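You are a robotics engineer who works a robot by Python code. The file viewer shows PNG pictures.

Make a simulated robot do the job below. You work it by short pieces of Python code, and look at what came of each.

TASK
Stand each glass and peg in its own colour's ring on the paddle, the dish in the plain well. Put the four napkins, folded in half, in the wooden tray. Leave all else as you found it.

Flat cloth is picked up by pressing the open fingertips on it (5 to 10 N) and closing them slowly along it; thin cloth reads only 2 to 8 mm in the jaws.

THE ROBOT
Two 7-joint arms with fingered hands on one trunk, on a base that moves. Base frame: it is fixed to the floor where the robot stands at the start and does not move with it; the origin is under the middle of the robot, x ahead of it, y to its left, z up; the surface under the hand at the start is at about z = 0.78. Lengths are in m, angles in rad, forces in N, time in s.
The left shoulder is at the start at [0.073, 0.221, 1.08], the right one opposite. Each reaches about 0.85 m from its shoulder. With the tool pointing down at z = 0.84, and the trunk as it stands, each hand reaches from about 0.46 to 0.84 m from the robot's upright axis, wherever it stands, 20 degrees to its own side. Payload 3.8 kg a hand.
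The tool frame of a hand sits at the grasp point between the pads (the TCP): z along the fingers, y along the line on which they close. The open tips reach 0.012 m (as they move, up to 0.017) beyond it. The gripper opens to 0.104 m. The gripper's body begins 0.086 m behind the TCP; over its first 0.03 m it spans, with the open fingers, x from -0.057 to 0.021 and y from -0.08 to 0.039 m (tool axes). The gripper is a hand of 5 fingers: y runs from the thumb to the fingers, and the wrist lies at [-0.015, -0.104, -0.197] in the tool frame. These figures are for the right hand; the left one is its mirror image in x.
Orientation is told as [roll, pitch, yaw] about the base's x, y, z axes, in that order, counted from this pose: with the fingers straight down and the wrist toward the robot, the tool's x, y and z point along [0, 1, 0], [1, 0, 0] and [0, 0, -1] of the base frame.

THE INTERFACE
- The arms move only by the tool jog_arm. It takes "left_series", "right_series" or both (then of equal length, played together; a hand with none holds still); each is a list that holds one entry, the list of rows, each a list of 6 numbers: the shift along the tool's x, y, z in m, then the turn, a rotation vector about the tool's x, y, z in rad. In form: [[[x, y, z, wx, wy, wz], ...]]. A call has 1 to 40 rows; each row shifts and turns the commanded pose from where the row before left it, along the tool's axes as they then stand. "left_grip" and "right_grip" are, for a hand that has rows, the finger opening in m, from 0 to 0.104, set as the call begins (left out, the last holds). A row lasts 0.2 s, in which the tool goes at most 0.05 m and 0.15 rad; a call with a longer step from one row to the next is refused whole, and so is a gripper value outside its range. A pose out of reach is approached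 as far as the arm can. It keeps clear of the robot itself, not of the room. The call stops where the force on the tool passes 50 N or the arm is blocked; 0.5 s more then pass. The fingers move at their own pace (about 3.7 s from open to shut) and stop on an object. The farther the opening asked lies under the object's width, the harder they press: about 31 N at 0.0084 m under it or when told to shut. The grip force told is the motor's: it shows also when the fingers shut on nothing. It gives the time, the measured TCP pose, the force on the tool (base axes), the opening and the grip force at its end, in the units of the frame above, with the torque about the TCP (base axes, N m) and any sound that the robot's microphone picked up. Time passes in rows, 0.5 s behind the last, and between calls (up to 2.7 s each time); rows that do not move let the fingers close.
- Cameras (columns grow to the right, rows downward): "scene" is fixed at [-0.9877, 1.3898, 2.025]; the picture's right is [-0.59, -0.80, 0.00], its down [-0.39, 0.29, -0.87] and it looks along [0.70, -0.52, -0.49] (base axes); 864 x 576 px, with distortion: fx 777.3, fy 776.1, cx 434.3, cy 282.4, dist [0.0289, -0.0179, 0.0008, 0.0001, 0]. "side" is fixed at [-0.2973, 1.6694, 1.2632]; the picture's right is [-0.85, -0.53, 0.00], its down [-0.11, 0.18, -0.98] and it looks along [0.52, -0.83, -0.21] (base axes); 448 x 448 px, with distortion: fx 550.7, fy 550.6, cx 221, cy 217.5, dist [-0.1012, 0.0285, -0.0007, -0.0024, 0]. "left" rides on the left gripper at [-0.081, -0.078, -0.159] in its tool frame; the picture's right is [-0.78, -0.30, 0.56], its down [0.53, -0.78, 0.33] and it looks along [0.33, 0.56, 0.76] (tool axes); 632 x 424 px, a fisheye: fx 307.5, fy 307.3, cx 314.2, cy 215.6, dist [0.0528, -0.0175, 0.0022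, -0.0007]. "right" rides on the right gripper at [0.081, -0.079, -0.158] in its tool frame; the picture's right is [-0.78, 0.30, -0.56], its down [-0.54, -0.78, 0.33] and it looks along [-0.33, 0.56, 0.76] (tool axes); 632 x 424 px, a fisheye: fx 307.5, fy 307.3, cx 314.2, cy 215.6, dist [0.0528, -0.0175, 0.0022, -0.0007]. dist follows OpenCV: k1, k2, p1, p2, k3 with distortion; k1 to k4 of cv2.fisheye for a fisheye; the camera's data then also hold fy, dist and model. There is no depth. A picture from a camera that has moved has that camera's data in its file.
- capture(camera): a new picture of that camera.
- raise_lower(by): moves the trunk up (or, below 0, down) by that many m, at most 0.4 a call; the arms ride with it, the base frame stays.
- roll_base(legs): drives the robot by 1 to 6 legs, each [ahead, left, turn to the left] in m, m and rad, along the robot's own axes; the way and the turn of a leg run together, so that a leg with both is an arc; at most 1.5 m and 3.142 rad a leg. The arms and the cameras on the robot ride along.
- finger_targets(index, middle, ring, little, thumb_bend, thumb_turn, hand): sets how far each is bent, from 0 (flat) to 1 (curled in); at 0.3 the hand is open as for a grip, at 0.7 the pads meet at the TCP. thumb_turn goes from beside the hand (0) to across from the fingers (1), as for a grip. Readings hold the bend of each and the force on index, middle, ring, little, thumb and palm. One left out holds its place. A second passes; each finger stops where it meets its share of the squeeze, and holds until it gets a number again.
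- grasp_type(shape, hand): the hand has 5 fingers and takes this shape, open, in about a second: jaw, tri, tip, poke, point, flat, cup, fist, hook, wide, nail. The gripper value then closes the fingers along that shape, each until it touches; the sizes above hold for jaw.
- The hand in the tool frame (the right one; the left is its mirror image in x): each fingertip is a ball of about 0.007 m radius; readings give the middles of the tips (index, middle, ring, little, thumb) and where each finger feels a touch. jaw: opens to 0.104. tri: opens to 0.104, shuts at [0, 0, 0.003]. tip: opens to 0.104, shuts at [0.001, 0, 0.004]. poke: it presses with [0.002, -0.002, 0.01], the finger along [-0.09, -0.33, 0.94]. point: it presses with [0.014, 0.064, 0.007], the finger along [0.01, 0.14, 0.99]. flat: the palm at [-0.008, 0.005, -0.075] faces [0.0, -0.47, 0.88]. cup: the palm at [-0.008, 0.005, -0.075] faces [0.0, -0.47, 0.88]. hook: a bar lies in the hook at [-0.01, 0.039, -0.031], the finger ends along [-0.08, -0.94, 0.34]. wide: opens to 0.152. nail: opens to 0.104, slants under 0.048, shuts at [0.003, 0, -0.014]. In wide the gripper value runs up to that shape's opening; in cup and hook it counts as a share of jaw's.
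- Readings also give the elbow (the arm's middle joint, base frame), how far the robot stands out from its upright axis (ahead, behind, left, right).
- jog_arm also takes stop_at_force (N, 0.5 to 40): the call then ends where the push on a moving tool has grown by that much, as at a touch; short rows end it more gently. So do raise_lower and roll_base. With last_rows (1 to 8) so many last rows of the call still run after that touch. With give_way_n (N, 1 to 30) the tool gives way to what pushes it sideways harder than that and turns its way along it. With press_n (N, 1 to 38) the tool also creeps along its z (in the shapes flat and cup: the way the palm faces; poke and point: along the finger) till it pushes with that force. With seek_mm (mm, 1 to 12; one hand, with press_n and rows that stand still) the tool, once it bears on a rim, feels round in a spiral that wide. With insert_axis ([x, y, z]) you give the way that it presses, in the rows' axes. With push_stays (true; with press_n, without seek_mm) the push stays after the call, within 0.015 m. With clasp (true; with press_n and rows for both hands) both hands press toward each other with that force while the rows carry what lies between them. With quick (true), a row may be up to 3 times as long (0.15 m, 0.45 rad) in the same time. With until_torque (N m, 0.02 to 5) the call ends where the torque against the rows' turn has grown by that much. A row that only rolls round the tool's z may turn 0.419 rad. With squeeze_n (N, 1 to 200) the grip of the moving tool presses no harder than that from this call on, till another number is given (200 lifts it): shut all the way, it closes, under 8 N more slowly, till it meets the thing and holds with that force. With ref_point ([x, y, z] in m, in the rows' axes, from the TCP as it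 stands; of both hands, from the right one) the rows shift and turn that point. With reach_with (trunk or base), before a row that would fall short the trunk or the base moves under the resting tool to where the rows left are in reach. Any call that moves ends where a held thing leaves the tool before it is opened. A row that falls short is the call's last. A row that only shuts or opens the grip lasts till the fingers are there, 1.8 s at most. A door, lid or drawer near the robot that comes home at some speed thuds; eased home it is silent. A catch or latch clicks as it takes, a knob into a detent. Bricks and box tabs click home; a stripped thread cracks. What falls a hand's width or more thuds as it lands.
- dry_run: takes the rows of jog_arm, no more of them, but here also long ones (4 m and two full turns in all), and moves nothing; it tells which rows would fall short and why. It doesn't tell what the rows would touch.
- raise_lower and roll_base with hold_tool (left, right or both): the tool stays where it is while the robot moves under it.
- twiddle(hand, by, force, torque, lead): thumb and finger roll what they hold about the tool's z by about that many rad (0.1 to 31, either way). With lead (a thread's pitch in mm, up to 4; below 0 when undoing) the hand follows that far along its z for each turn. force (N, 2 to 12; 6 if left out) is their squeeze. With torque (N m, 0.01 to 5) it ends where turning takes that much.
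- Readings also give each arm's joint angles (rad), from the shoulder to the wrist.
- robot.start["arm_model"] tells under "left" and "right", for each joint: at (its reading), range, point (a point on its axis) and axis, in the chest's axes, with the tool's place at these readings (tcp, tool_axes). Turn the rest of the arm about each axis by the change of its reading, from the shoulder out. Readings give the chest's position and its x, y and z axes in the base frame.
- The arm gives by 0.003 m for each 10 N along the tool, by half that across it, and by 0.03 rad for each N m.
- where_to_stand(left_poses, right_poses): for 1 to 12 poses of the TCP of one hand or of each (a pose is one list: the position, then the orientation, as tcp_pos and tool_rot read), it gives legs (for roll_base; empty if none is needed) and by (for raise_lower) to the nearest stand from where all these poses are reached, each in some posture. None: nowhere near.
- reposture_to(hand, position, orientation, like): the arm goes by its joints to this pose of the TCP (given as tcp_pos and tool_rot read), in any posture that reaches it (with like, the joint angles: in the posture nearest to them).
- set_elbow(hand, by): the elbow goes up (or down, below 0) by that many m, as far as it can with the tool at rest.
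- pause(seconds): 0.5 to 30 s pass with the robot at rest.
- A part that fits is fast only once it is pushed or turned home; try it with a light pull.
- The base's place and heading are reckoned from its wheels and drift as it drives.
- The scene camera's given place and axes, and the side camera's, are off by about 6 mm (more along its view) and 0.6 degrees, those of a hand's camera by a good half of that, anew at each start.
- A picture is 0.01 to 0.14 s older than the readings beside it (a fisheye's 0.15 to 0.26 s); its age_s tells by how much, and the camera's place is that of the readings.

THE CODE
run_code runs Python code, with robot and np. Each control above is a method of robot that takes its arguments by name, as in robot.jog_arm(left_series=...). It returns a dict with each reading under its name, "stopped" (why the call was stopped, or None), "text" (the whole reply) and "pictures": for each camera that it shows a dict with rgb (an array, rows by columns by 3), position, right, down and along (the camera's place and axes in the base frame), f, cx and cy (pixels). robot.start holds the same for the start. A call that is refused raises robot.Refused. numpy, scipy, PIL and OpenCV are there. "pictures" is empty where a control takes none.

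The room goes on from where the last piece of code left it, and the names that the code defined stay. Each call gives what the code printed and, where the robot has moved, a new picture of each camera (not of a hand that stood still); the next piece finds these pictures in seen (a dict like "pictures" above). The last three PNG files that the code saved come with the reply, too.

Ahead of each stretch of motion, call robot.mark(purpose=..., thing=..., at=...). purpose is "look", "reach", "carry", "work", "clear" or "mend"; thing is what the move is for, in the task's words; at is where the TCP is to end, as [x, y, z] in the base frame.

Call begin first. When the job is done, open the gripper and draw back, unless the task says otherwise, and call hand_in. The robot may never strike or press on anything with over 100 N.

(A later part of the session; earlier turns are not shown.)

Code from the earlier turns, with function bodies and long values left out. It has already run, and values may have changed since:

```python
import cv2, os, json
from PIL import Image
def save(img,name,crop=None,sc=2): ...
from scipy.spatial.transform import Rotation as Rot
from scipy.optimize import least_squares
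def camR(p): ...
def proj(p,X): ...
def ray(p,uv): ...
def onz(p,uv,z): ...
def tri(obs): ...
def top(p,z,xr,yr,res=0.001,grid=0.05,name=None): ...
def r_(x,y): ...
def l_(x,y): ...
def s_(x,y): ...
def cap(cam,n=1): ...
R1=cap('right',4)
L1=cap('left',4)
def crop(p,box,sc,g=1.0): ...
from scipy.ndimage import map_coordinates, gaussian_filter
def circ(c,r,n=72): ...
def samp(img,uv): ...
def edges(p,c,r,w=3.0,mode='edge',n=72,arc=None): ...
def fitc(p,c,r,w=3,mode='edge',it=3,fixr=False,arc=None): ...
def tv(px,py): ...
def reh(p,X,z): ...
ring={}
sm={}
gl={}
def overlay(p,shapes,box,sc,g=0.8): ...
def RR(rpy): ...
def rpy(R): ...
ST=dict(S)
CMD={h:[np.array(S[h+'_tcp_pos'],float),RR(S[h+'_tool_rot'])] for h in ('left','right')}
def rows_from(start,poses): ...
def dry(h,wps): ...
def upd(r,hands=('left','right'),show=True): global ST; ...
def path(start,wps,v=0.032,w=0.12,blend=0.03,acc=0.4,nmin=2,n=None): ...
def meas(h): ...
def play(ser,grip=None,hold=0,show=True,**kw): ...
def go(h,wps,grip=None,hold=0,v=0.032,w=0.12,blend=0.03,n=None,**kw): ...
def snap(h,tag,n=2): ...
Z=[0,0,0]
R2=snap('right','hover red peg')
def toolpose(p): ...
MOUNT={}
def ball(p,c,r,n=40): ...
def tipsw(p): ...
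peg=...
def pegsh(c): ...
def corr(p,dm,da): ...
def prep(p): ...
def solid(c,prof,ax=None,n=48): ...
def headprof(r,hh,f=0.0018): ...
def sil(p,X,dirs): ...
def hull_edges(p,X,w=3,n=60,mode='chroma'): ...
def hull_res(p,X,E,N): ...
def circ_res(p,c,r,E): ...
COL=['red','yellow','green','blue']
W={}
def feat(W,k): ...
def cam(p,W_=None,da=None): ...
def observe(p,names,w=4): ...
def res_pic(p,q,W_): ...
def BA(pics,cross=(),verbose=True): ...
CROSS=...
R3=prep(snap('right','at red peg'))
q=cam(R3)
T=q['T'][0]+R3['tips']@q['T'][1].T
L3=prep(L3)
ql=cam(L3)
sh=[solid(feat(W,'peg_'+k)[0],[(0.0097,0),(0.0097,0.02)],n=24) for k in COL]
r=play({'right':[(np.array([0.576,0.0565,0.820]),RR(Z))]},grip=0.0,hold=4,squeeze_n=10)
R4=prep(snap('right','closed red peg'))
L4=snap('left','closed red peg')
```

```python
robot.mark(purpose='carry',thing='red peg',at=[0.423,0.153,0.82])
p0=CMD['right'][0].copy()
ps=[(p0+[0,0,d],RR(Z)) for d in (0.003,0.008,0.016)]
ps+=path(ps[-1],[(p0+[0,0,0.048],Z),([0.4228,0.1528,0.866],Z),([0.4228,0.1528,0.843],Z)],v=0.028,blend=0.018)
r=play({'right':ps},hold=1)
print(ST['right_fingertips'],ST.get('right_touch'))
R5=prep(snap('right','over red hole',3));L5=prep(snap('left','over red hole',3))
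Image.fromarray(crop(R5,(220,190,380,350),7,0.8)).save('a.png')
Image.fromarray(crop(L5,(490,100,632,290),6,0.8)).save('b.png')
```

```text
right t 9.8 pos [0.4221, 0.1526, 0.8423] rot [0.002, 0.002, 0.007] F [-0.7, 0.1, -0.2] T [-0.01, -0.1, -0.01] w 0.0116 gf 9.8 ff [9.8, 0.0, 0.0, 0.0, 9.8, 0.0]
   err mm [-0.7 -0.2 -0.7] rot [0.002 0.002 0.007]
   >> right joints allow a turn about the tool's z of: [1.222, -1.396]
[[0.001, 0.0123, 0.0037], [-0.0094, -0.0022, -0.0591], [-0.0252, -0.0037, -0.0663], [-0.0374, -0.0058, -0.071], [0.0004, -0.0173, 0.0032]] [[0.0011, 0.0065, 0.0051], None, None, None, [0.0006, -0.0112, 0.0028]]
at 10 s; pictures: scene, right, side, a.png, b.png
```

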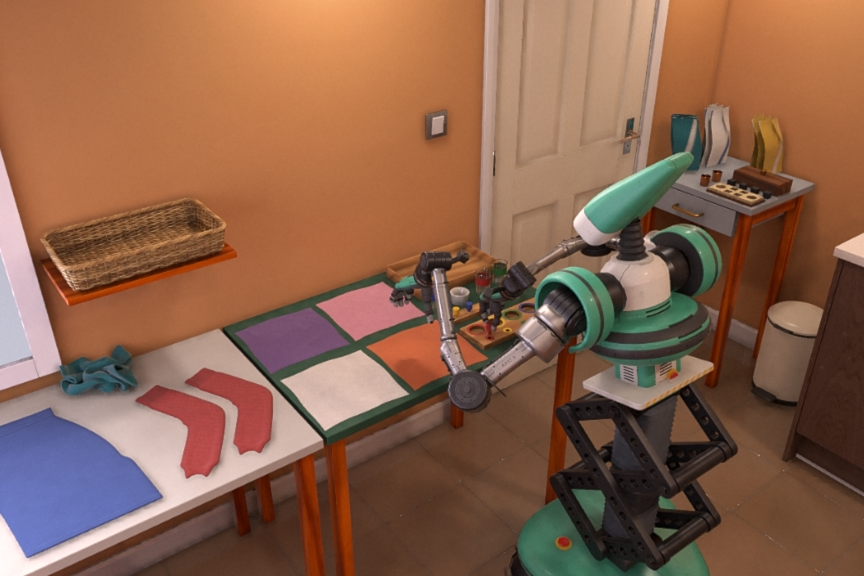

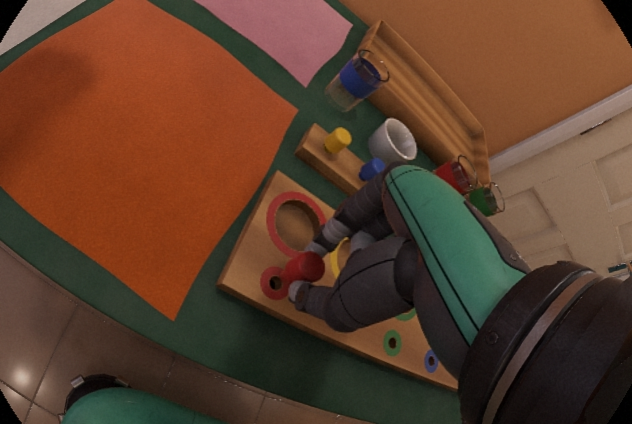

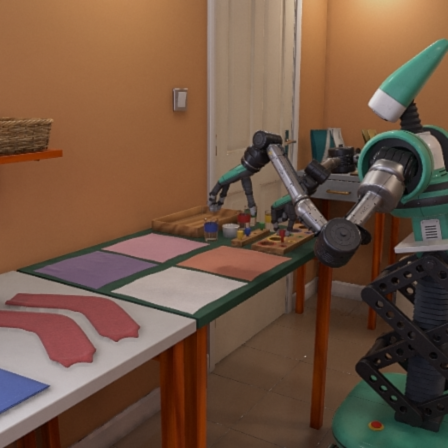

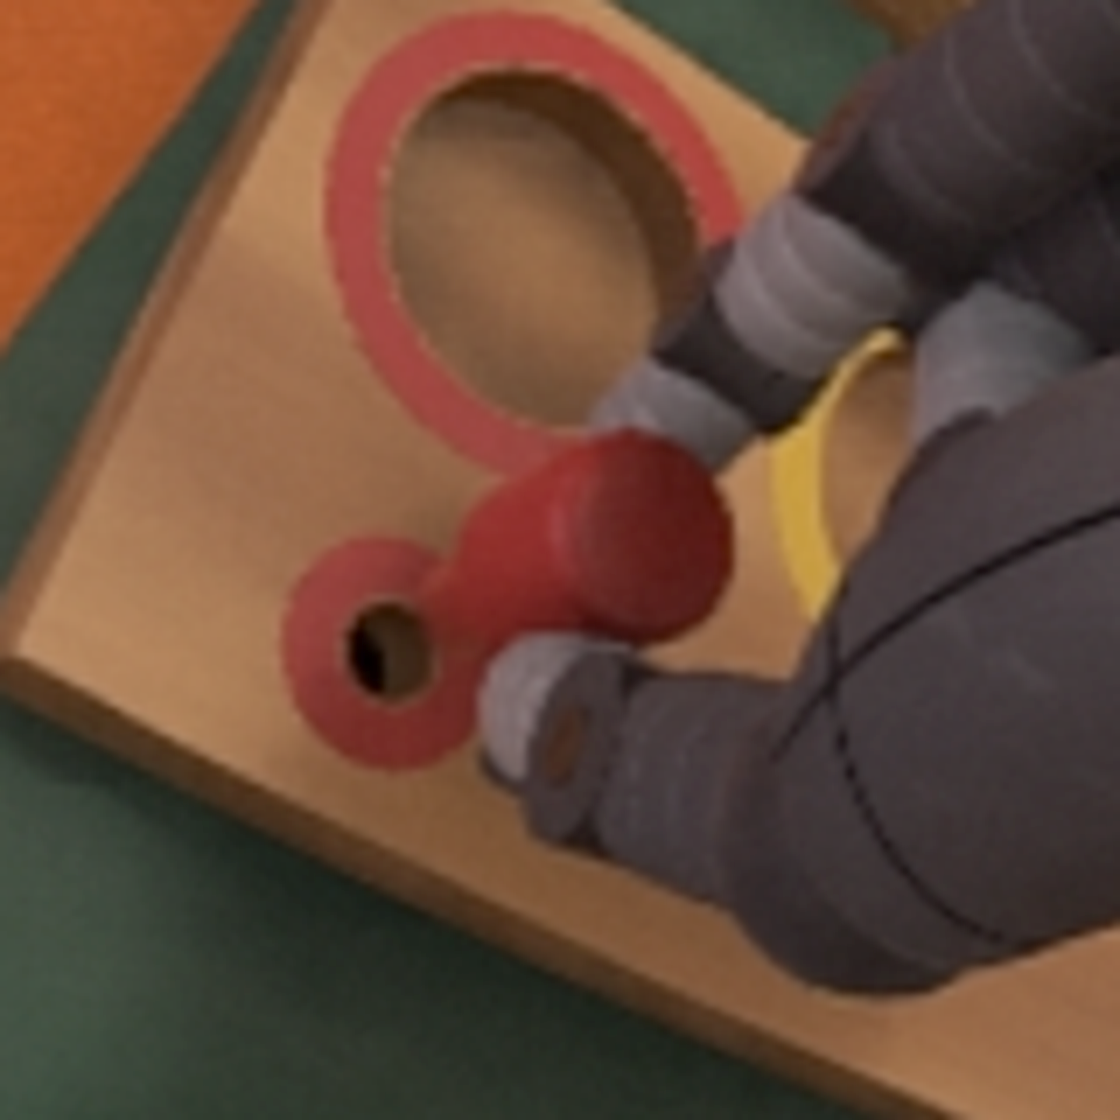

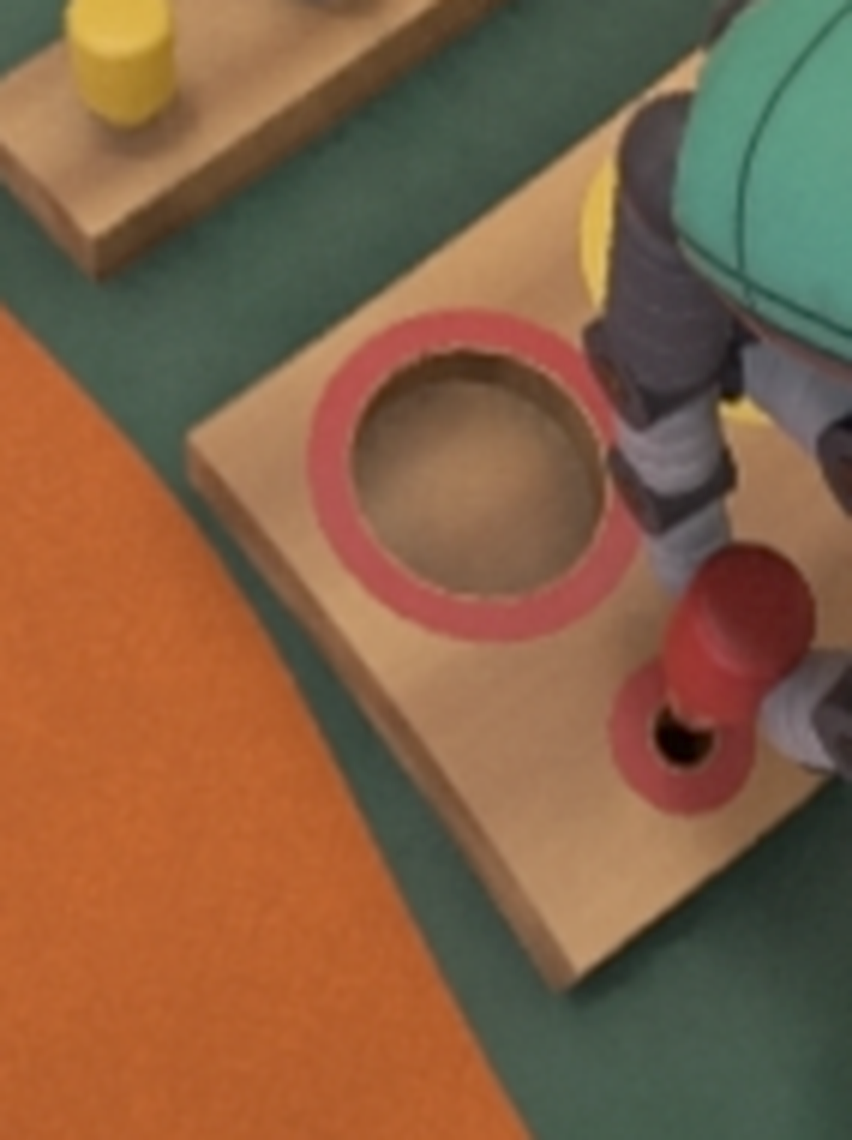

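```python
def locate(p,names,w=5,init=None):
    if init is not None: p['da']=init.copy()
    for it in range(2):
        observe(p,names,w if it==0 else 2.5)
        def f(d):
            r=res_pic(p,cam(p,W,d),W); return np.r_[r/np.sqrt(1+np.abs(r)),d[:3]/0.002,d[3:]/0.003]
        p['da']=least_squares(f,p['da'],x_scale=0.001).x
    q=cam(p); print(p['hand'],p['tag'],'rms %.2f'%np.sqrt(np.mean(res_pic(p,q,W)**2)),'true-told',np.round((q['T'][0]-p['tcp'])*1000,1),'rot',np.round((p['da'][3:]+W['da_'+p['hand']][3:])*1000,1),[(o[1],len(o[2])) for o in p['obs']])
    return q
R5['obs']=[]
q5=locate(R5,['ring_red','sm_red','sm_green','gl_blue','peg_yellow','dish'],init=R3['da'])
l5=locate(L5,['ring_red','sm_red','gl_blue','peg_yellow','peg_blue'],init=L1['da'])
def enh(p,box,sc):
    a=crop(p,box,sc).astype(float); g=a[...,1]/(a[...,0]+5); 
    return np.stack([np.clip((g-0.1)/0.5*255,0,255)]*3,-1).astype(np.uint8)
def pegfull(c,ax=None,L=0.041,rs=0.0045): return [solid(c,[(0.0085,0),(0.0097,0.002),(0.0097,0.0185)],ax,32),solid(c,[(rs,L)],ax,20)]
def draw(a,p,shapes,box,sc,col=(0,255,255)):
    a=a.copy()
    for X in shapes:
        uv=(proj(p,np.array(X))-np.array(box[:2])+.5)*sc-.5
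        for u in uv: cv2.circle(a,(int(round(u[0])),int(round(u[1]))),1,col,-1)
    return a
T=q5['T']; c=T[0]+T[1]@np.array([0.001,-0.0022,-0.004])
print(c,feat(W,'sm_red'))
b1=(255,240,335,310);b2=(580,180,632,245)
hole=[circ(feat(W,'sm_red')[0],0.0054,30)]
A=np.hstack([draw(crop(q5,b1,10,0.7),q5,pegfull(c)+hole,b1,10),enh(q5,b1,10)]);Image.fromarray(A).save('a.png')
B=np.hstack([draw(crop(l5,b2,14,0.7),l5,pegfull(c)+hole,b2,14),enh(l5,b2,14)]);Image.fromarray(B).save('b.png')
D5=cap('side',4);C5=cap('scene',4)
Image.fromarray(np.hstack([crop(D5,(262,210,302,255),18,0.7),crop(C5,(470,305,510,350),18,0.7)])).save('c.png')
```

```text
right over red hole rms 0.38 true-told [2.  1.6 2.8] rot [-4.1  0.6 -3.5] [('ring_red', 62), ('sm_red', 62), ('sm_green', 72), ('gl_blue', 56), ('peg_yellow', 59), ('dish', 69)]
left over red hole rms 0.35 true-told [ 0.  -1.1 -0.5] rot [-0.3  2.   1.9] [('ring_red', 61), ('sm_red', 64), ('gl_blue', 72), ('peg_yellow', 59), ('peg_blue', 60)]
[0.422  0.1552 0.8491] (array([0.4227, 0.1532, 0.7964]), np.float64(0.01315010970174199))
at 10 s; pictures: a.png, b.png, c.png
```

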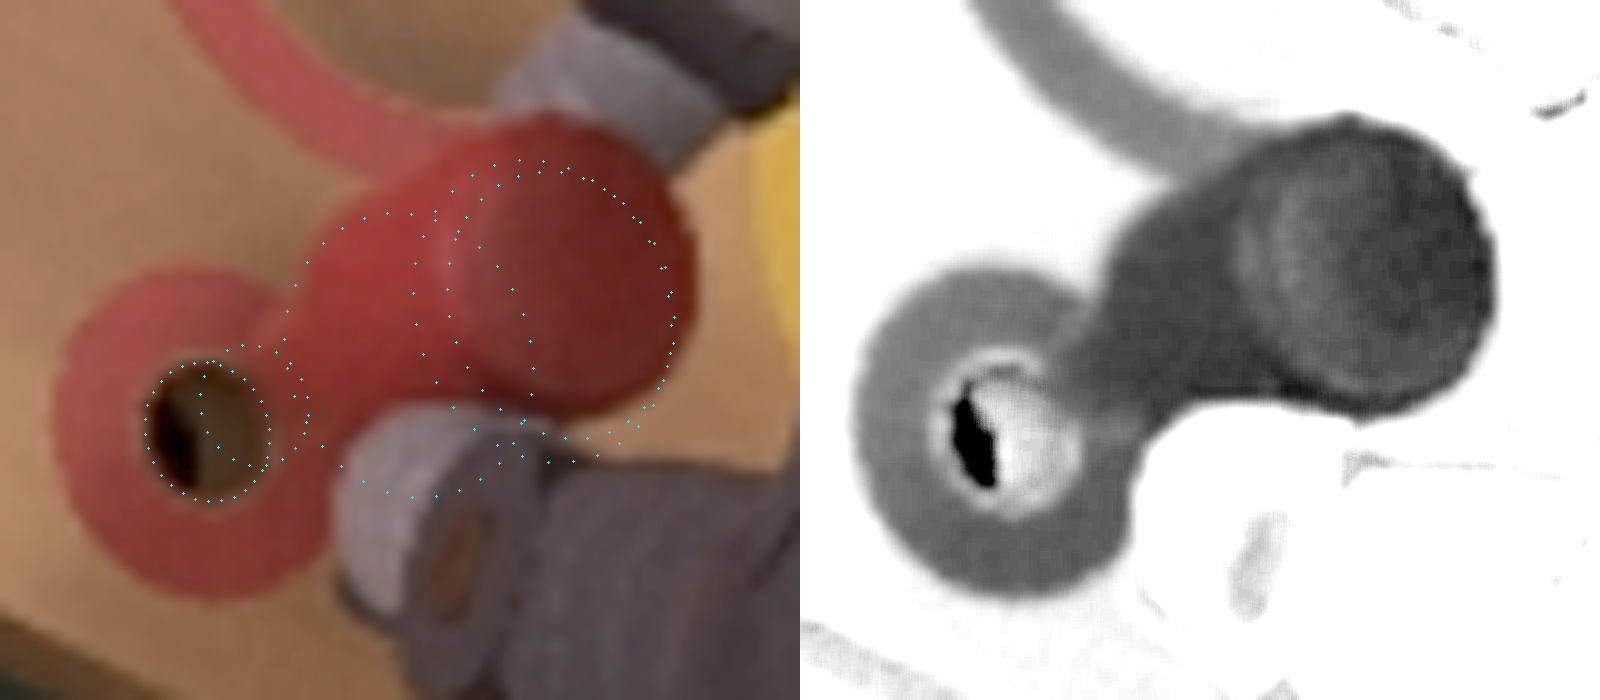

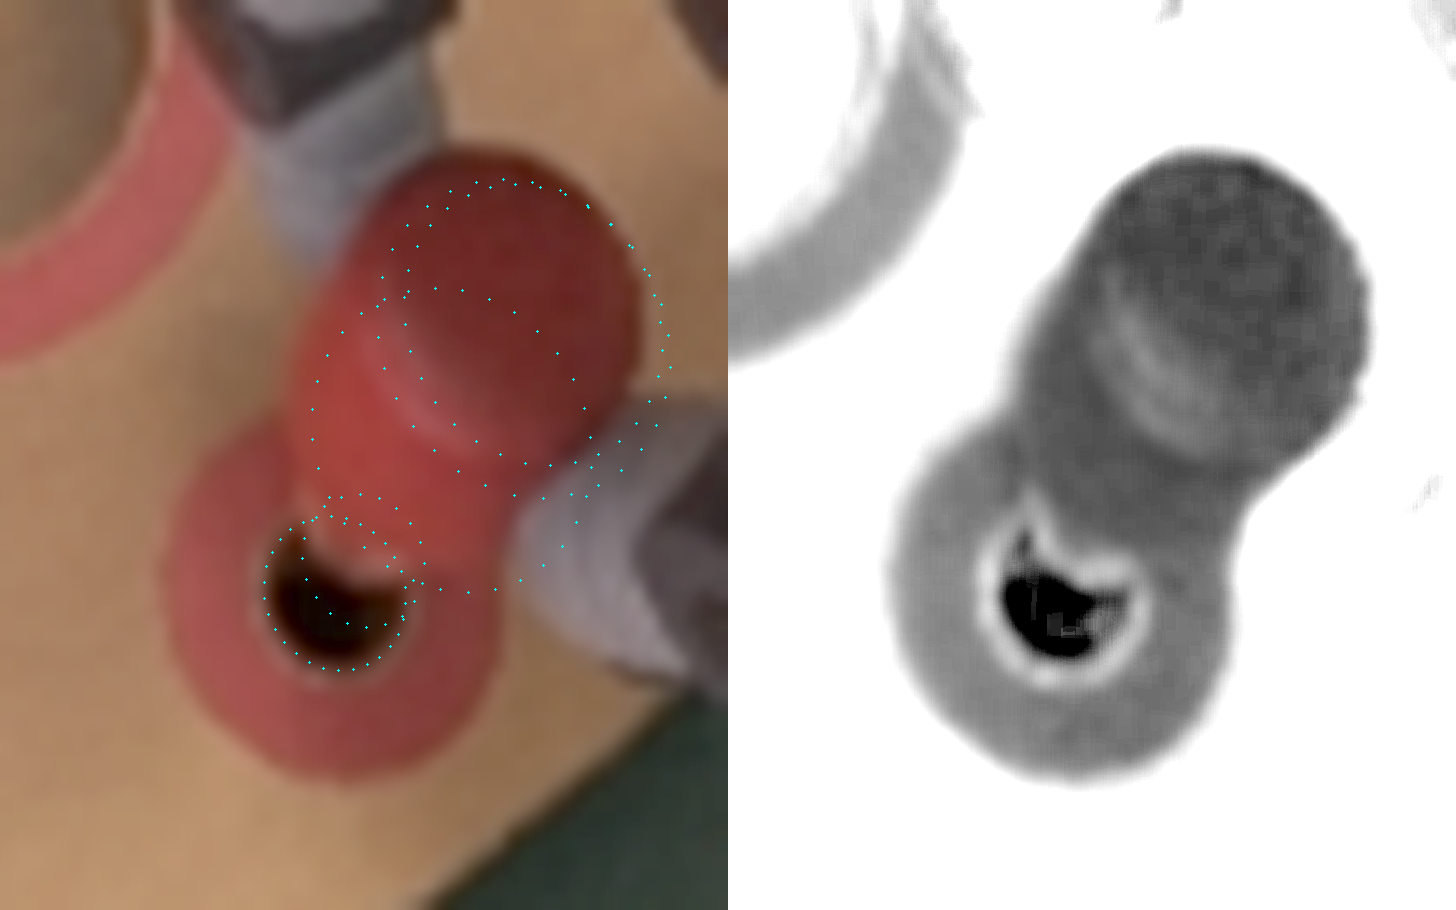

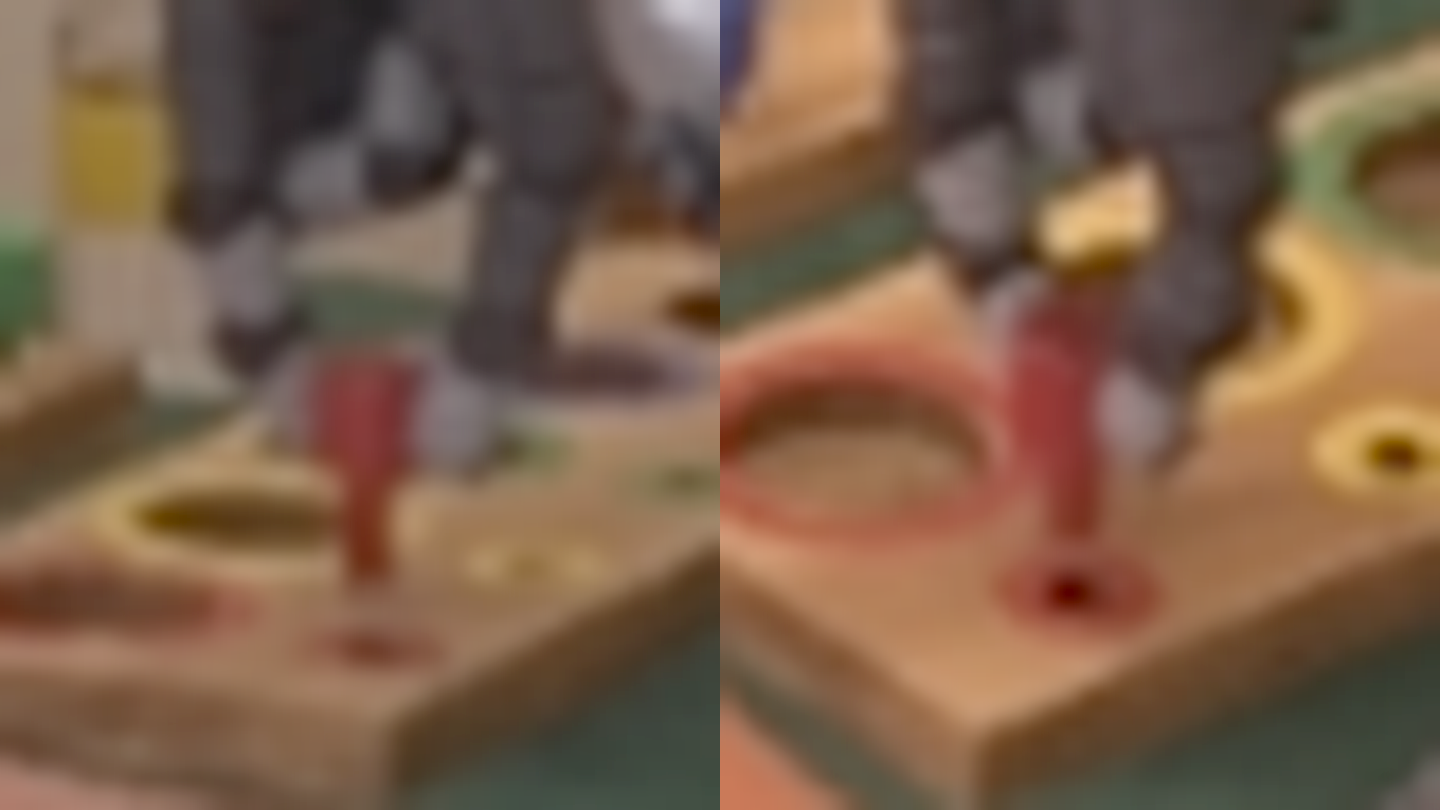

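```python
def U(b,sc,x,y): return np.array([b[0]+(x+.5)/sc-.5,b[1]+(y+.5)/sc-.5])
hc=feat(W,'sm_red')[0]
print(tri([(q5,U(b1,10,288,365)),(l5,U(b2,14,368,515))]))
for z in (0.805,0.807,0.809,0.811): print(z,(onz(q5,U(b1,10,288,365),z)-hc)*1000,(onz(l5,U(b2,14,368,515),z)-hc)*1000)
def fithead(views,c0,ax0=(0,0),zprior=None,w=4,hh=0.021):
    x=np.r_[c0,ax0]; pr=headprof(0.0097,hh)
    for it in range(4):
        EN=[hull_edges(q,solid(x[:3],pr,x[3:]),w if it<2 else 2) for q in views]
        def f(x): return np.concatenate([hull_res(q,solid(x[:3],pr,x[3:]),E,N) for q,(E,N) in zip(views,EN)]+[x[3:]/0.08*0.3]+([[(x[2]-zprior)/0.001]] if zprior else []))
        s=least_squares(f,x,loss='cauchy',f_scale=0.3,x_scale=[.001]*3+[.05]*2);x=s.x
    return x,np.median(np.abs(s.fun))
x,e=fithead([q5,l5],c+[0.003,0,0],zprior=0.849);print(x,e)
tip=solid(x[:3],[(0,0.041)],x[3:],1)[0];print('tip-hole',(tip-hc)*1000,'top in tool',q5['T'][1].T@(x[:3]-q5['T'][0]))
A=draw(crop(q5,b1,10,0.7),q5,pegfull(x[:3],x[3:])+hole,b1,10);B=draw(crop(l5,b2,14,0.7),l5,pegfull(x[:3],x[3:])+hole,b2,14)
Image.fromarray(np.hstack([np.pad(A,((0,B.shape[0]-A.shape[0]),(0,0),(0,0))),B])).save('a.png')
def shifted(p,X,uv):
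    q=dict(p);d=np.array(uv)-proj(p,X);q['cx']=p['cx']+d[0];q['cy']=p['cy']+d[1];return q
bd=(262,210,302,255);bc=(470,305,510,350)
d5=shifted(D5,hc,U(bd,18,371,648));c5=shifted(C5,hc,U(bc,18,358,591))
Image.fromarray(np.hstack([draw(crop(D5,bd,18,0.7),d5,pegfull(x[:3],x[3:])+[circ(hc,0.0131,30)],bd,18),draw(crop(C5,bc,18,0.7),c5,pegfull(x[:3],x[3:])+[circ(hc,0.0131,30)],bc,18)])).save('b.png')
```

```text
(array([0.4233, 0.1565, 0.8151]), [array([0.4, 0.1]), array([-0.2,  0.2])])
0.805 [ 4.5942 -0.5777  8.6207] [ 1.8006 -1.6558  8.6207]
0.807 [ 3.77    0.253  10.6207] [ 1.5612 -0.7434 10.6207]
0.809 [ 2.9458  1.0836 12.6207] [ 1.3218  0.169  12.6207]
0.811 [ 2.1216  1.9143 14.6207] [ 1.0825  1.0815 14.6207]
[ 0.4242  0.1563  0.8513 -0.0149 -0.0003] 0.3832591507903089
tip-hole [ 1.4759  2.4995 13.8843] top in tool [ 0.0021  0.     -0.0062]
at 10 s; pictures: a.png, b.png
```

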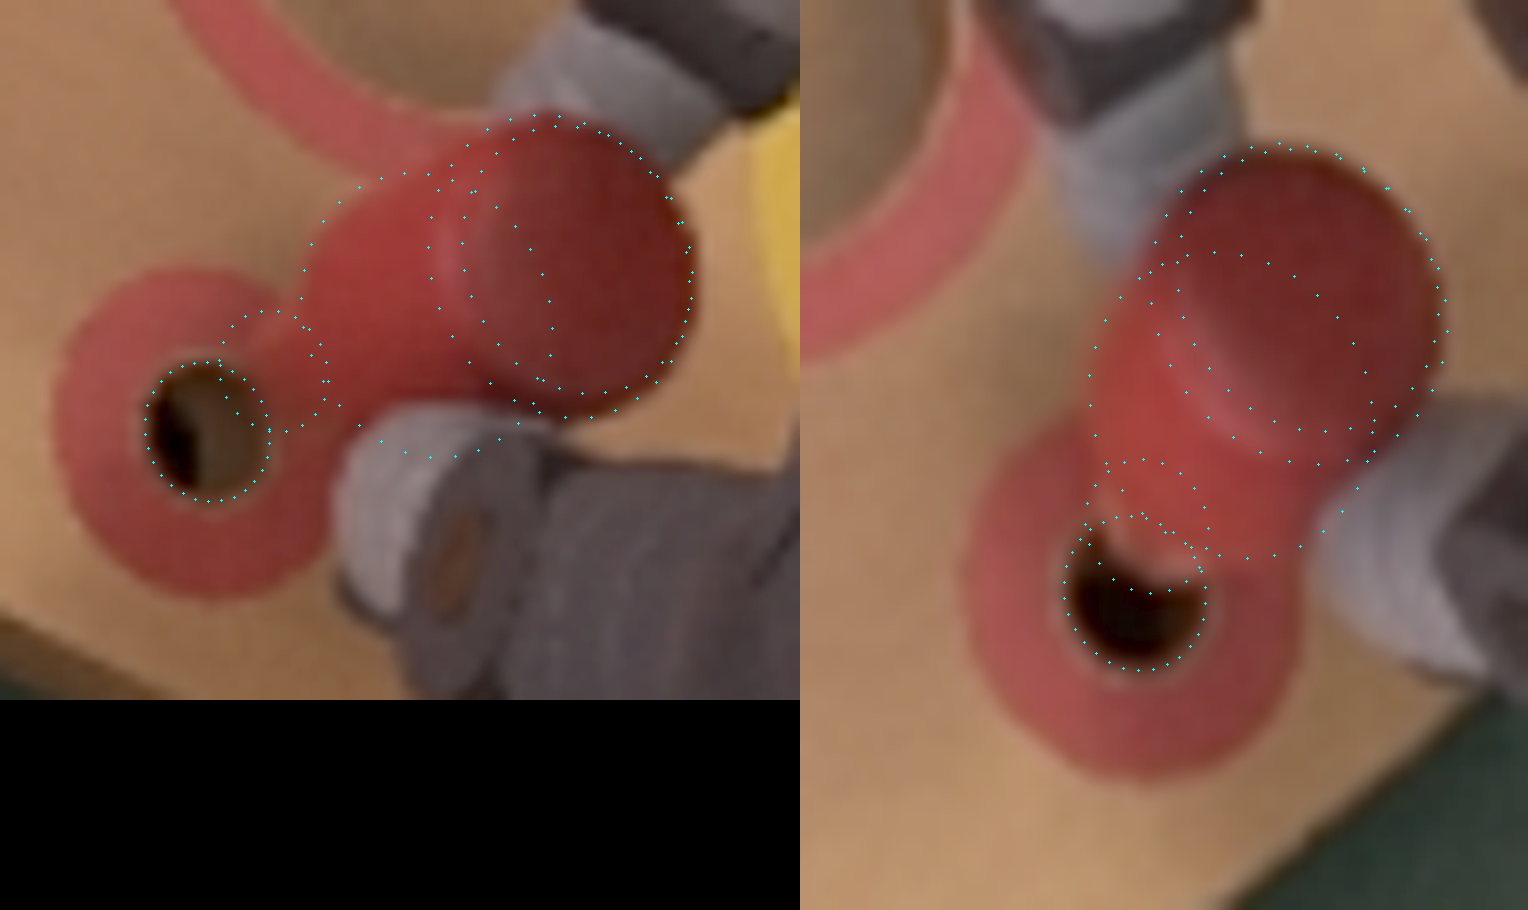

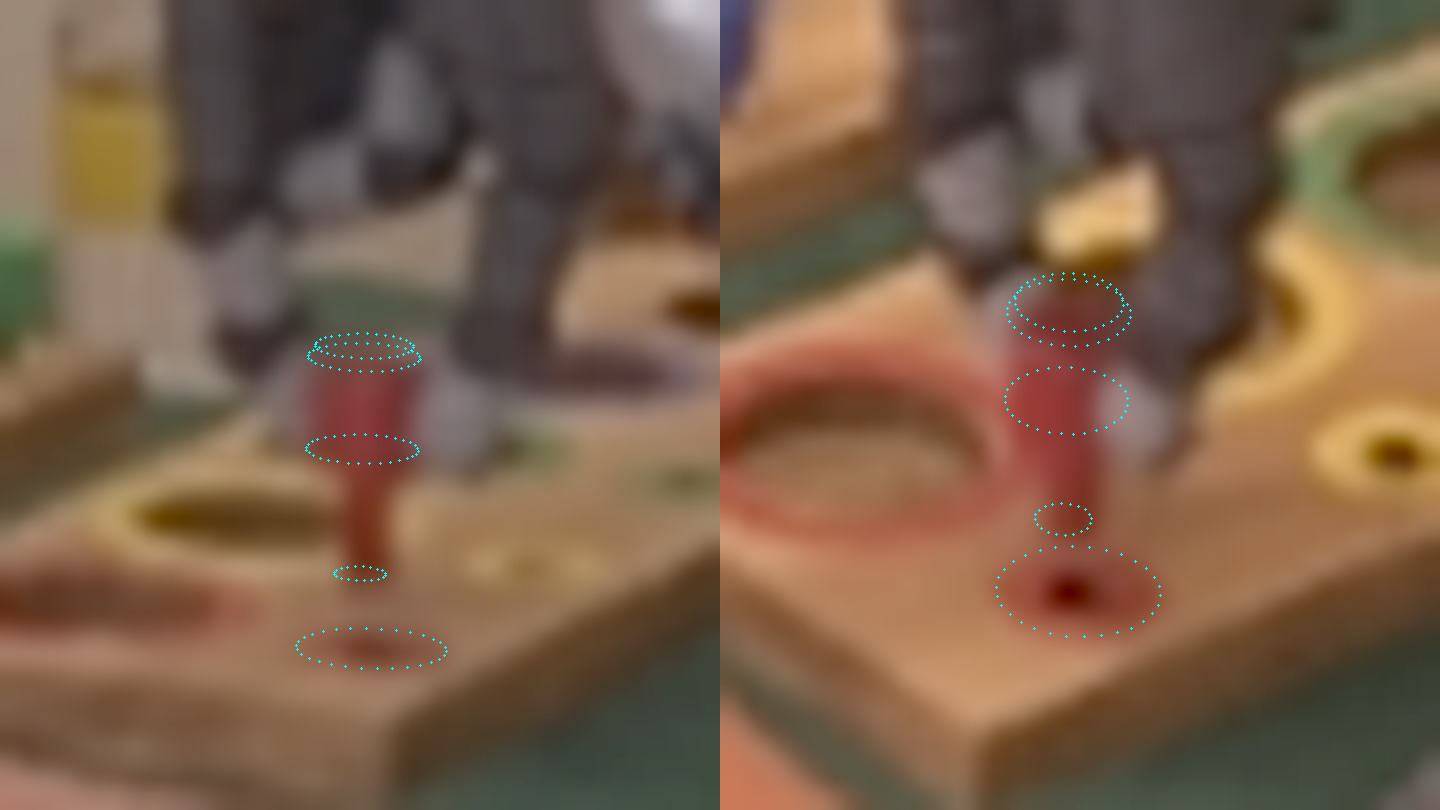

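```python
p0=CMD['right'][0]+[-0.0013,-0.0007,0]
ps=[(p0+[0,0,-d],RR(Z)) for d in (0.004,0.008,0.011,0.014,0.017,0.020,0.023,0.025,0.027)]
r=play({'right':ps},stop_at_force=3)
print(ST['right_fingertips'],ST.get('right_touch'))
R6=prep(snap('right','red in',2));L6=prep(snap('left','red in',2));D=cap('side',3)
Image.fromarray(np.hstack([crop(R6,(255,235,335,315),9,0.7),crop(L6,(572,185,632,245),12,0.7),crop(D,(262,215,302,255),18,0.7)])).save('a.png')
```

```text
STOPPED: stopped in row 9 (right hand): the force on the tool changed by as much as was asked; the commanded pose now lies on the row's line, as far along as the tool got
right t 12.3 pos [0.4216, 0.1525, 0.8182] rot [0.002, 0.002, 0.007] F [0.3, -0.1, 1.2] T [-0.01, 0.05, 0.0] w 0.0116 gf 10.3 ff [9.8, 0.0, 0.0, 0.1, 10.1, 0.0]
   err mm [0.1 0.4 2.2] rot [0.002 0.002 0.007]
   >> right joints allow a turn about the tool's z of: [1.222, -1.396] | stopped in row 9 (right hand): the force on the tool changed by as much as was asked; the commanded pose now lies on the row's line, as far along as the tool got
[[0.001, 0.0123, 0.0037], [-0.0094, -0.0022, -0.0591], [-0.0252, -0.0037, -0.0663], [-0.0374, -0.0058, -0.071], [0.0004, -0.0173, 0.0032]] [[0.0015, 0.0076, 0.004], None, None, None, [0.001, -0.0104, 0.0033]]
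at 12 s; pictures: scene, right, side
```

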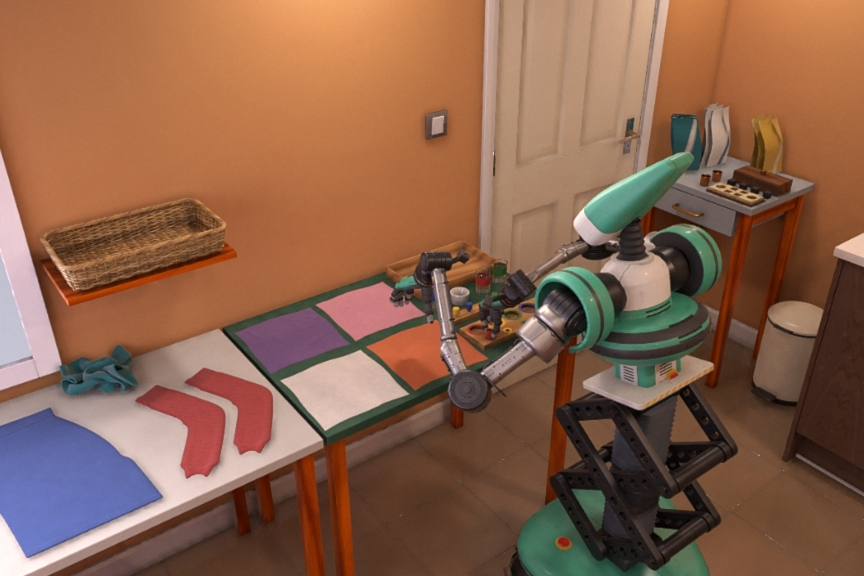

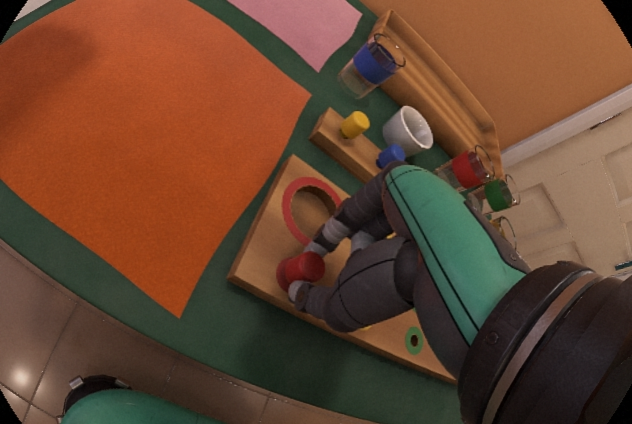

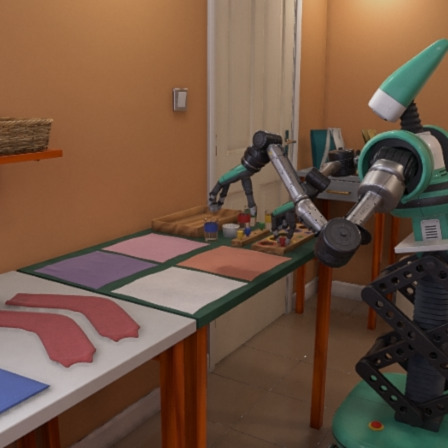

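View /workdir/runs/start0/a.png

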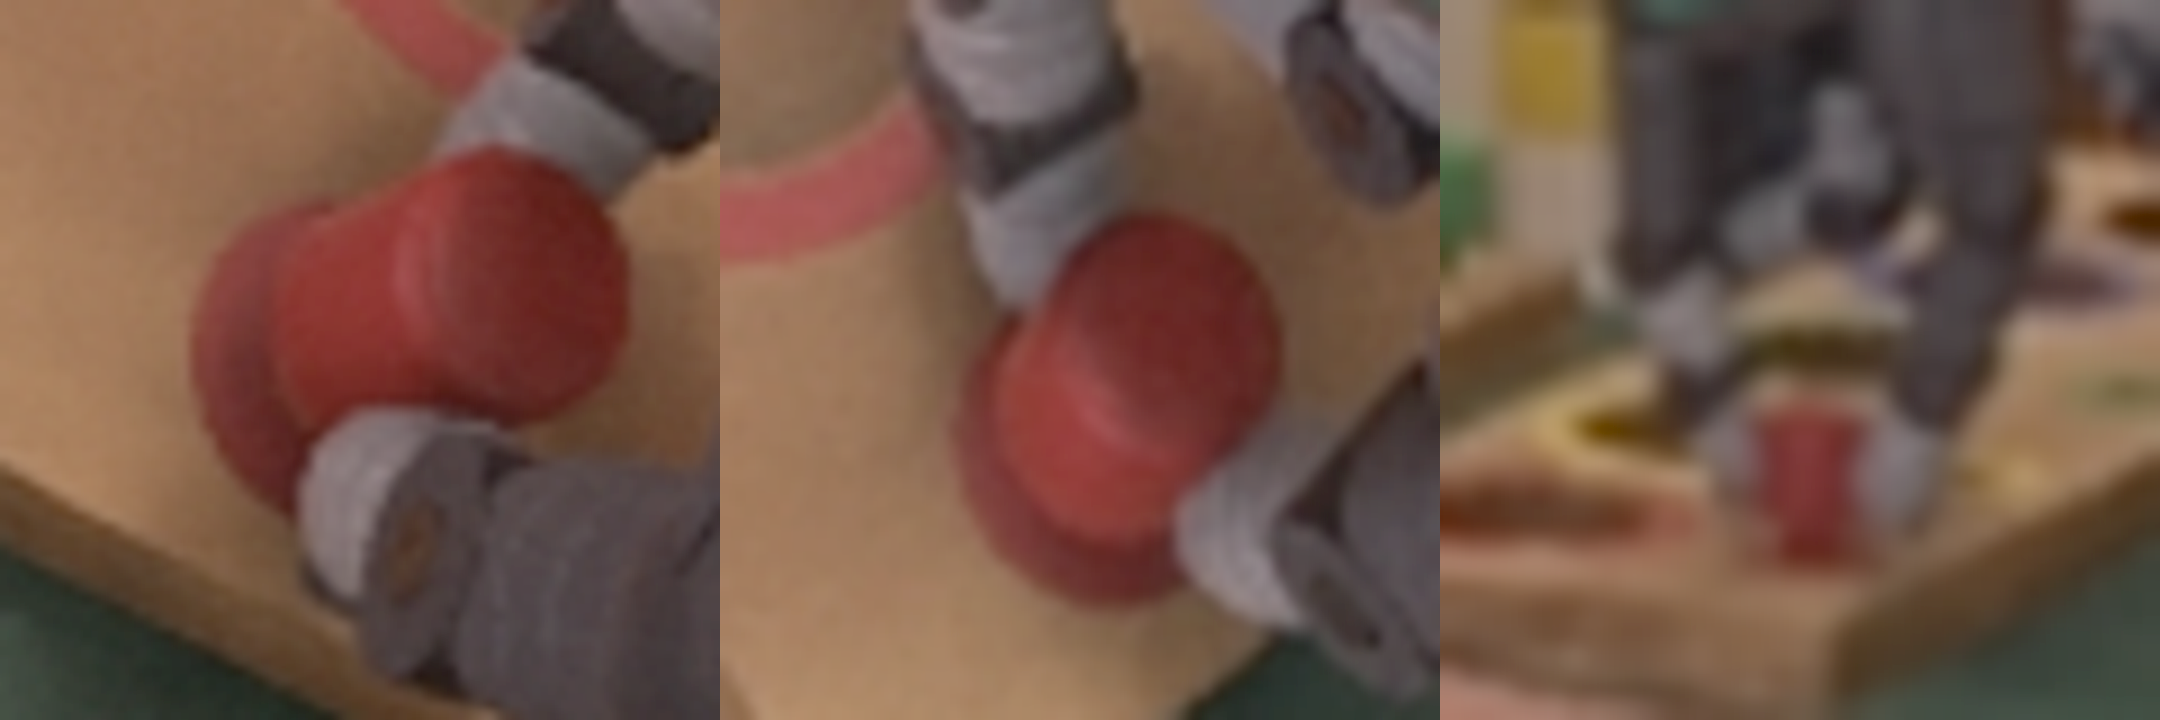

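```python
def play(ser,grip=None,hold=0,show=True,**kw):
    a={};st={h:[CMD[h][0].copy(),CMD[h][1].copy()] for h in ser}
    for h,poses in ser.items():
        a[h+'_series']=[rows_from(CMD[h],poses)+[[0.]*6]*hold]
        g=grip.get(h) if isinstance(grip,dict) else grip
        if g is not None: a[h+'_grip']=float(g)
    r=robot.jog_arm(**a,**kw); upd(r,tuple(ser),show)
    for h,poses in ser.items():
        if poses: CMD[h]=[poses[-1][0].copy(),poses[-1][1].copy()]
        m=meas(h)
        if r.get('stopped') and poses:
            L=[st[h]]+list(poses);best=None
            for i in range(len(L)-1):
                d=L[i+1][0]-L[i][0];t=np.clip((m[0]-L[i][0])@d/(d@d+1e-12),0,1);x=L[i][0]+t*d;e=np.linalg.norm(x-m[0])
                if best is None or e<best[0]: best=(e,x,L[i][1]@Rot.from_rotvec(t*Rot.from_matrix(L[i][1].T@L[i+1][1]).as_rotvec()).as_matrix())
            CMD[h]=[best[1],best[2]]
        if 'press_n' in kw: z=CMD[h][1][:,2]; CMD[h][0]=CMD[h][0]+z*((m[0]-CMD[h][0])@z+0.0003*kw['press_n'])
        if show: print('   err mm',np.round((m[0]-CMD[h][0])*1000,1),'rot',np.round(Rot.from_matrix(m[1]@CMD[h][1].T).as_rotvec(),3))
    ex=[l for l in r['text'].split('\n') if not l.startswith(('left_','right_','t:','trunk travel','robot x','stands out','chest','stopped')) and 'joints allow' not in l]
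    if ex: print('   >>',' | '.join(ex))
    return r
def grip(h,g,n=1,**kw): return play({h:[]},grip=g,hold=n,**kw)
CMD['right']=[np.array([0.4215,0.1521,0.8182]),RR(Z)]
robot.mark(purpose='clear',thing='red peg',at=[0.4215,0.152,0.87])
grip('right',0.032)
tg=np.r_[W['peg_green']-[0.001,0.0015]-[0.0004,0.0003],0.820]
robot.mark(purpose='reach',thing='green peg',at=list(tg))
p0=CMD['right'][0]
r=go('right',[([p0[0],p0[1],0.868],Z),([tg[0],tg[1],0.872],Z),(tg,Z)],v=0.028,blend=0.018,hold=1)
R7=prep(snap('right','at green peg'))
q=locate(R7,['ring_red','ring_yellow','ring_green','gl_blue','dish','peg_blue','peg_yellow'],init=R3['da'])
x,e=fithead([q],feat(W,'peg_green')[0],zprior=0.824);print(x,e,'in tool',q['T'][1].T@(x[:3]-q['T'][0]))
b1=(240,220,350,320)
Image.fromarray(draw(crop(q,b1,9,0.7),q,pegfull(x[:3],x[3:]),b1,9)).save('a.png')
```

```text
right t 14.0 pos [0.4217, 0.1526, 0.8177] rot [0.002, 0.002, 0.007] F [0.3, 0.0, -0.1] T [-0.01, 0.03, 0.0] w 0.0307 gf 0.0 ff [0.0, 0.1, 0.1, 0.0, 0.1, 0.0]
   err mm [ 0.2  0.5 -0.5] rot [0.002 0.002 0.007]
right t 17.4 pos [0.5742, 0.0047, 0.8196] rot [0.0, 0.0, 0.0] F [0.8, 0.1, -0.3] T [-0.01, 0.09, 0.01] w 0.0307 gf 0.1 ff [0.0, 0.0, 0.1, 0.1, 0.1, 0.0]
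   err mm [-0.5 -0.3 -0.4] rot [0. 0. 0.]
right at green peg rms 0.25 true-told [ 1.   1.1 -0.6] rot [-2.3  1.5 -3.1] [('ring_red', 40), ('ring_yellow', 72), ('ring_green', 45), ('gl_blue', 40), ('dish', 67), ('peg_blue', 60), ('peg_yellow', 59)]
[0.5763 0.0069 0.824  0.0115 0.0304] 0.19115002000759773 in tool [ 0.0011  0.0011 -0.005 ]
at 17 s; pictures: scene, right, side, a.png
```

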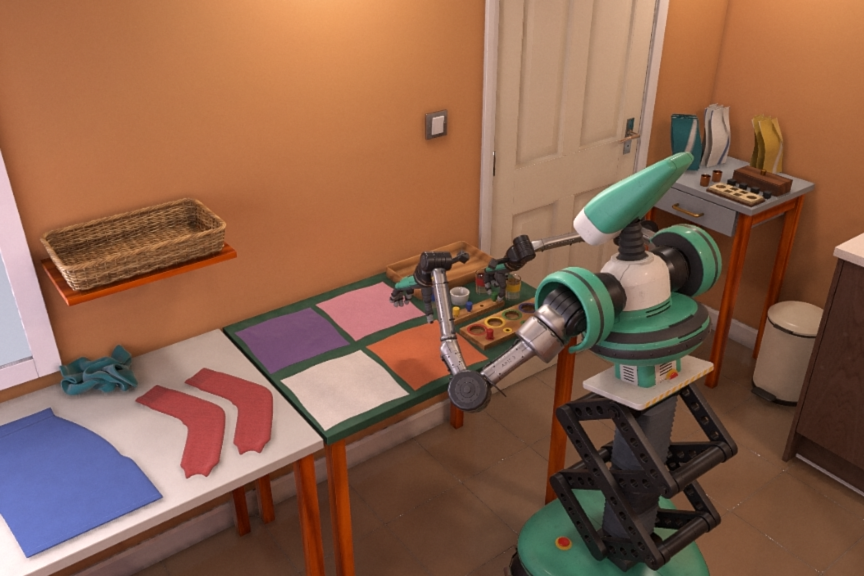

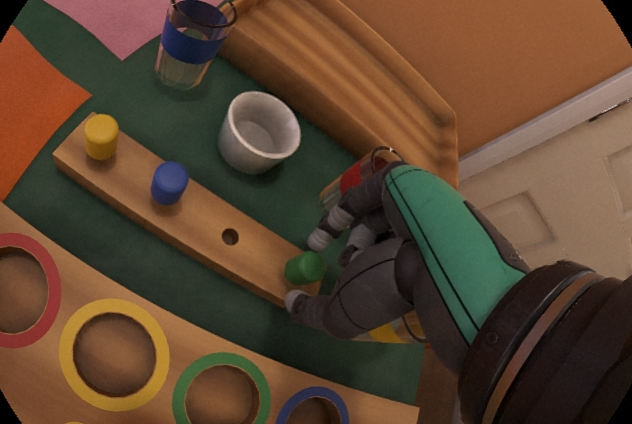

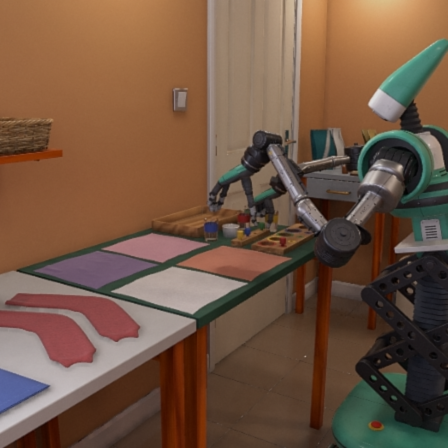

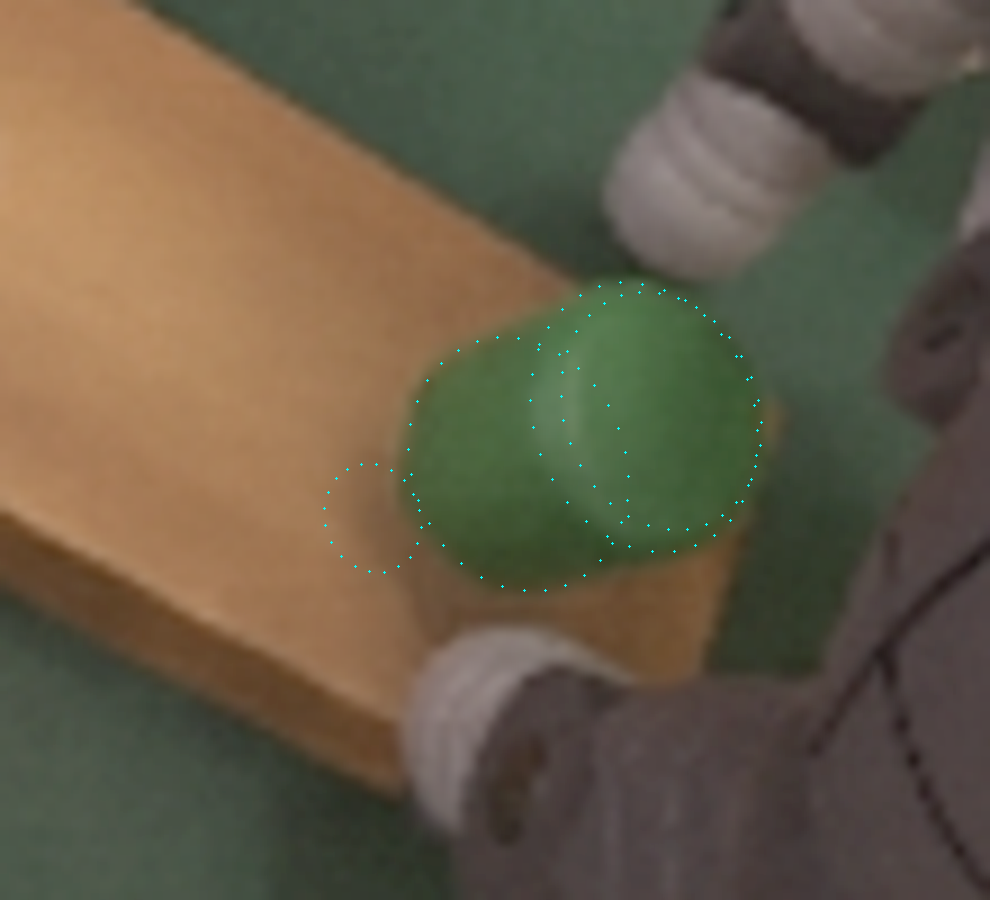

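```python
def peg_carry(k,off=(-0.0011,-0.0007),zh=0.839):
    r=grip('right',0.0,1,squeeze_n=10)
    print(ST['right_touch'])
    if ST['right_grip_force']<7: r=grip('right',0.0,1,squeeze_n=10)
    assert ST['right_grip_force']>7 and ST['right_grip_width']>0.007
    t=W['sm_'+k]+off
    robot.mark(purpose='carry',thing=k+' peg',at=[t[0],t[1],0.819])
    p0=CMD['right'][0].copy()
    ps=[(p0+[0,0,d],RR(Z)) for d in (0.003,0.008,0.016)]
    ps+=path(ps[-1],[(p0+[0,0,0.048],Z),([t[0],t[1],0.866],Z),([t[0],t[1],zh],Z)],v=0.028,blend=0.018)
    r=play({'right':ps},hold=1)
    print(ST['right_touch'])
def peg_look(k,names,init):
    p=prep(snap('right','over %s hole'%k,3)); q=locate(p,names,init=init)
    T=q['T']; c=T[0]+T[1]@np.array([0.0015,0.0005,-0.005]); hc=feat(W,'sm_'+k)[0]
    x,e=fithead([q],c,zprior=c[2]); tip=solid(x[:3],[(0,0.042)],x[3:],1)[0]
    print('head',x,e,'in tool',T[1].T@(x[:3]-T[0]),'top-hole',(x[:3]-hc)*1000,'tip-hole',(tip-hc)*1000)
    b1=(255,240,335,310); hole=[circ(hc,0.0054,30)]
    a=crop(q,b1,10,0.7); Image.fromarray(np.hstack([draw(a,q,pegfull(x[:3],x[3:],0.042,0.004)+hole,b1,10),a])).save('a.png')
    return p,q,x,tip-hc
peg_carry('green')
R8,q8,x8,d8=peg_look('green',['ring_red','ring_yellow','ring_green','sm_yellow','sm_green','gl_blue','peg_yellow','peg_blue','dish'],R5['da'])
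D=cap('side',4);C=cap('scene',4)
uv=proj(d5,feat(W,'sm_green')[0]).astype(int);uc=proj(c5,feat(W,'sm_green')[0]).astype(int)
Image.fromarray(np.hstack([crop(D,(uv[0]-20,uv[1]-32,uv[0]+20,uv[1]+10),18,0.7),crop(C,(uc[0]-20,uc[1]-32,uc[0]+20,uc[1]+10),18,0.7)])).save('b.png')
```

```text
right t 18.9 pos [0.5745, 0.0048, 0.8197] rot [0.0, 0.0, 0.0] F [0.4, -0.2, -0.1] T [0.02, 0.03, 0.02] w 0.0142 gf 10.0 ff [8.8, 0.0, 0.0, 0.1, 8.8, 0.0]
   err mm [-0.2 -0.2 -0.3] rot [0. 0. 0.]
[[0.0009, 0.008, 0.0045], None, None, None, [0.0007, -0.0096, 0.0031]]
right t 21.9 pos [0.4229, 0.0163, 0.8389] rot [0.002, 0.0, -0.001] F [0.9, 0.1, 0.3] T [-0.02, 0.13, 0.0] w 0.0139 gf 10.1 ff [9.2, 0.0, 0.0, 0.0, 9.3, 0.0]
   err mm [-0.1 -0.3 -0.1] rot [ 0.002 -0.    -0.001]
[[0.0012, 0.0075, 0.0041], None, None, None, [0.0017, -0.0091, 0.0028]]
numpy/_core/fromnumeric.py:3860: RuntimeWarning: Mean of empty slice.
  return _methods._mean(a, axis=axis, dtype=dtype,
numpy/_core/_methods.py:144: RuntimeWarning: invalid value encountered in scalar divide
  ret = ret.dtype.type(ret / rcount)
right over green hole rms 0.34 true-told [0.9 0.8 2.6] rot [-3.9 -0.  -2.8] [('ring_red', 72), ('ring_yellow', 72), ('ring_green', 59), ('sm_yellow', 72), ('sm_green', 59), ('peg_yellow', 56), ('peg_blue', 55), ('dish', 65)]
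head [0.4261 0.0184 0.8465 0.0328 0.0772] 0.19290752178886805 in tool [ 0.0013  0.0023 -0.005 ] top-hole [ 2.01    1.0808 50.1163] tip-hole [-1.2286  2.4555  8.264 ]
at 22 s; pictures: scene, right, side, a.png, b.png
```

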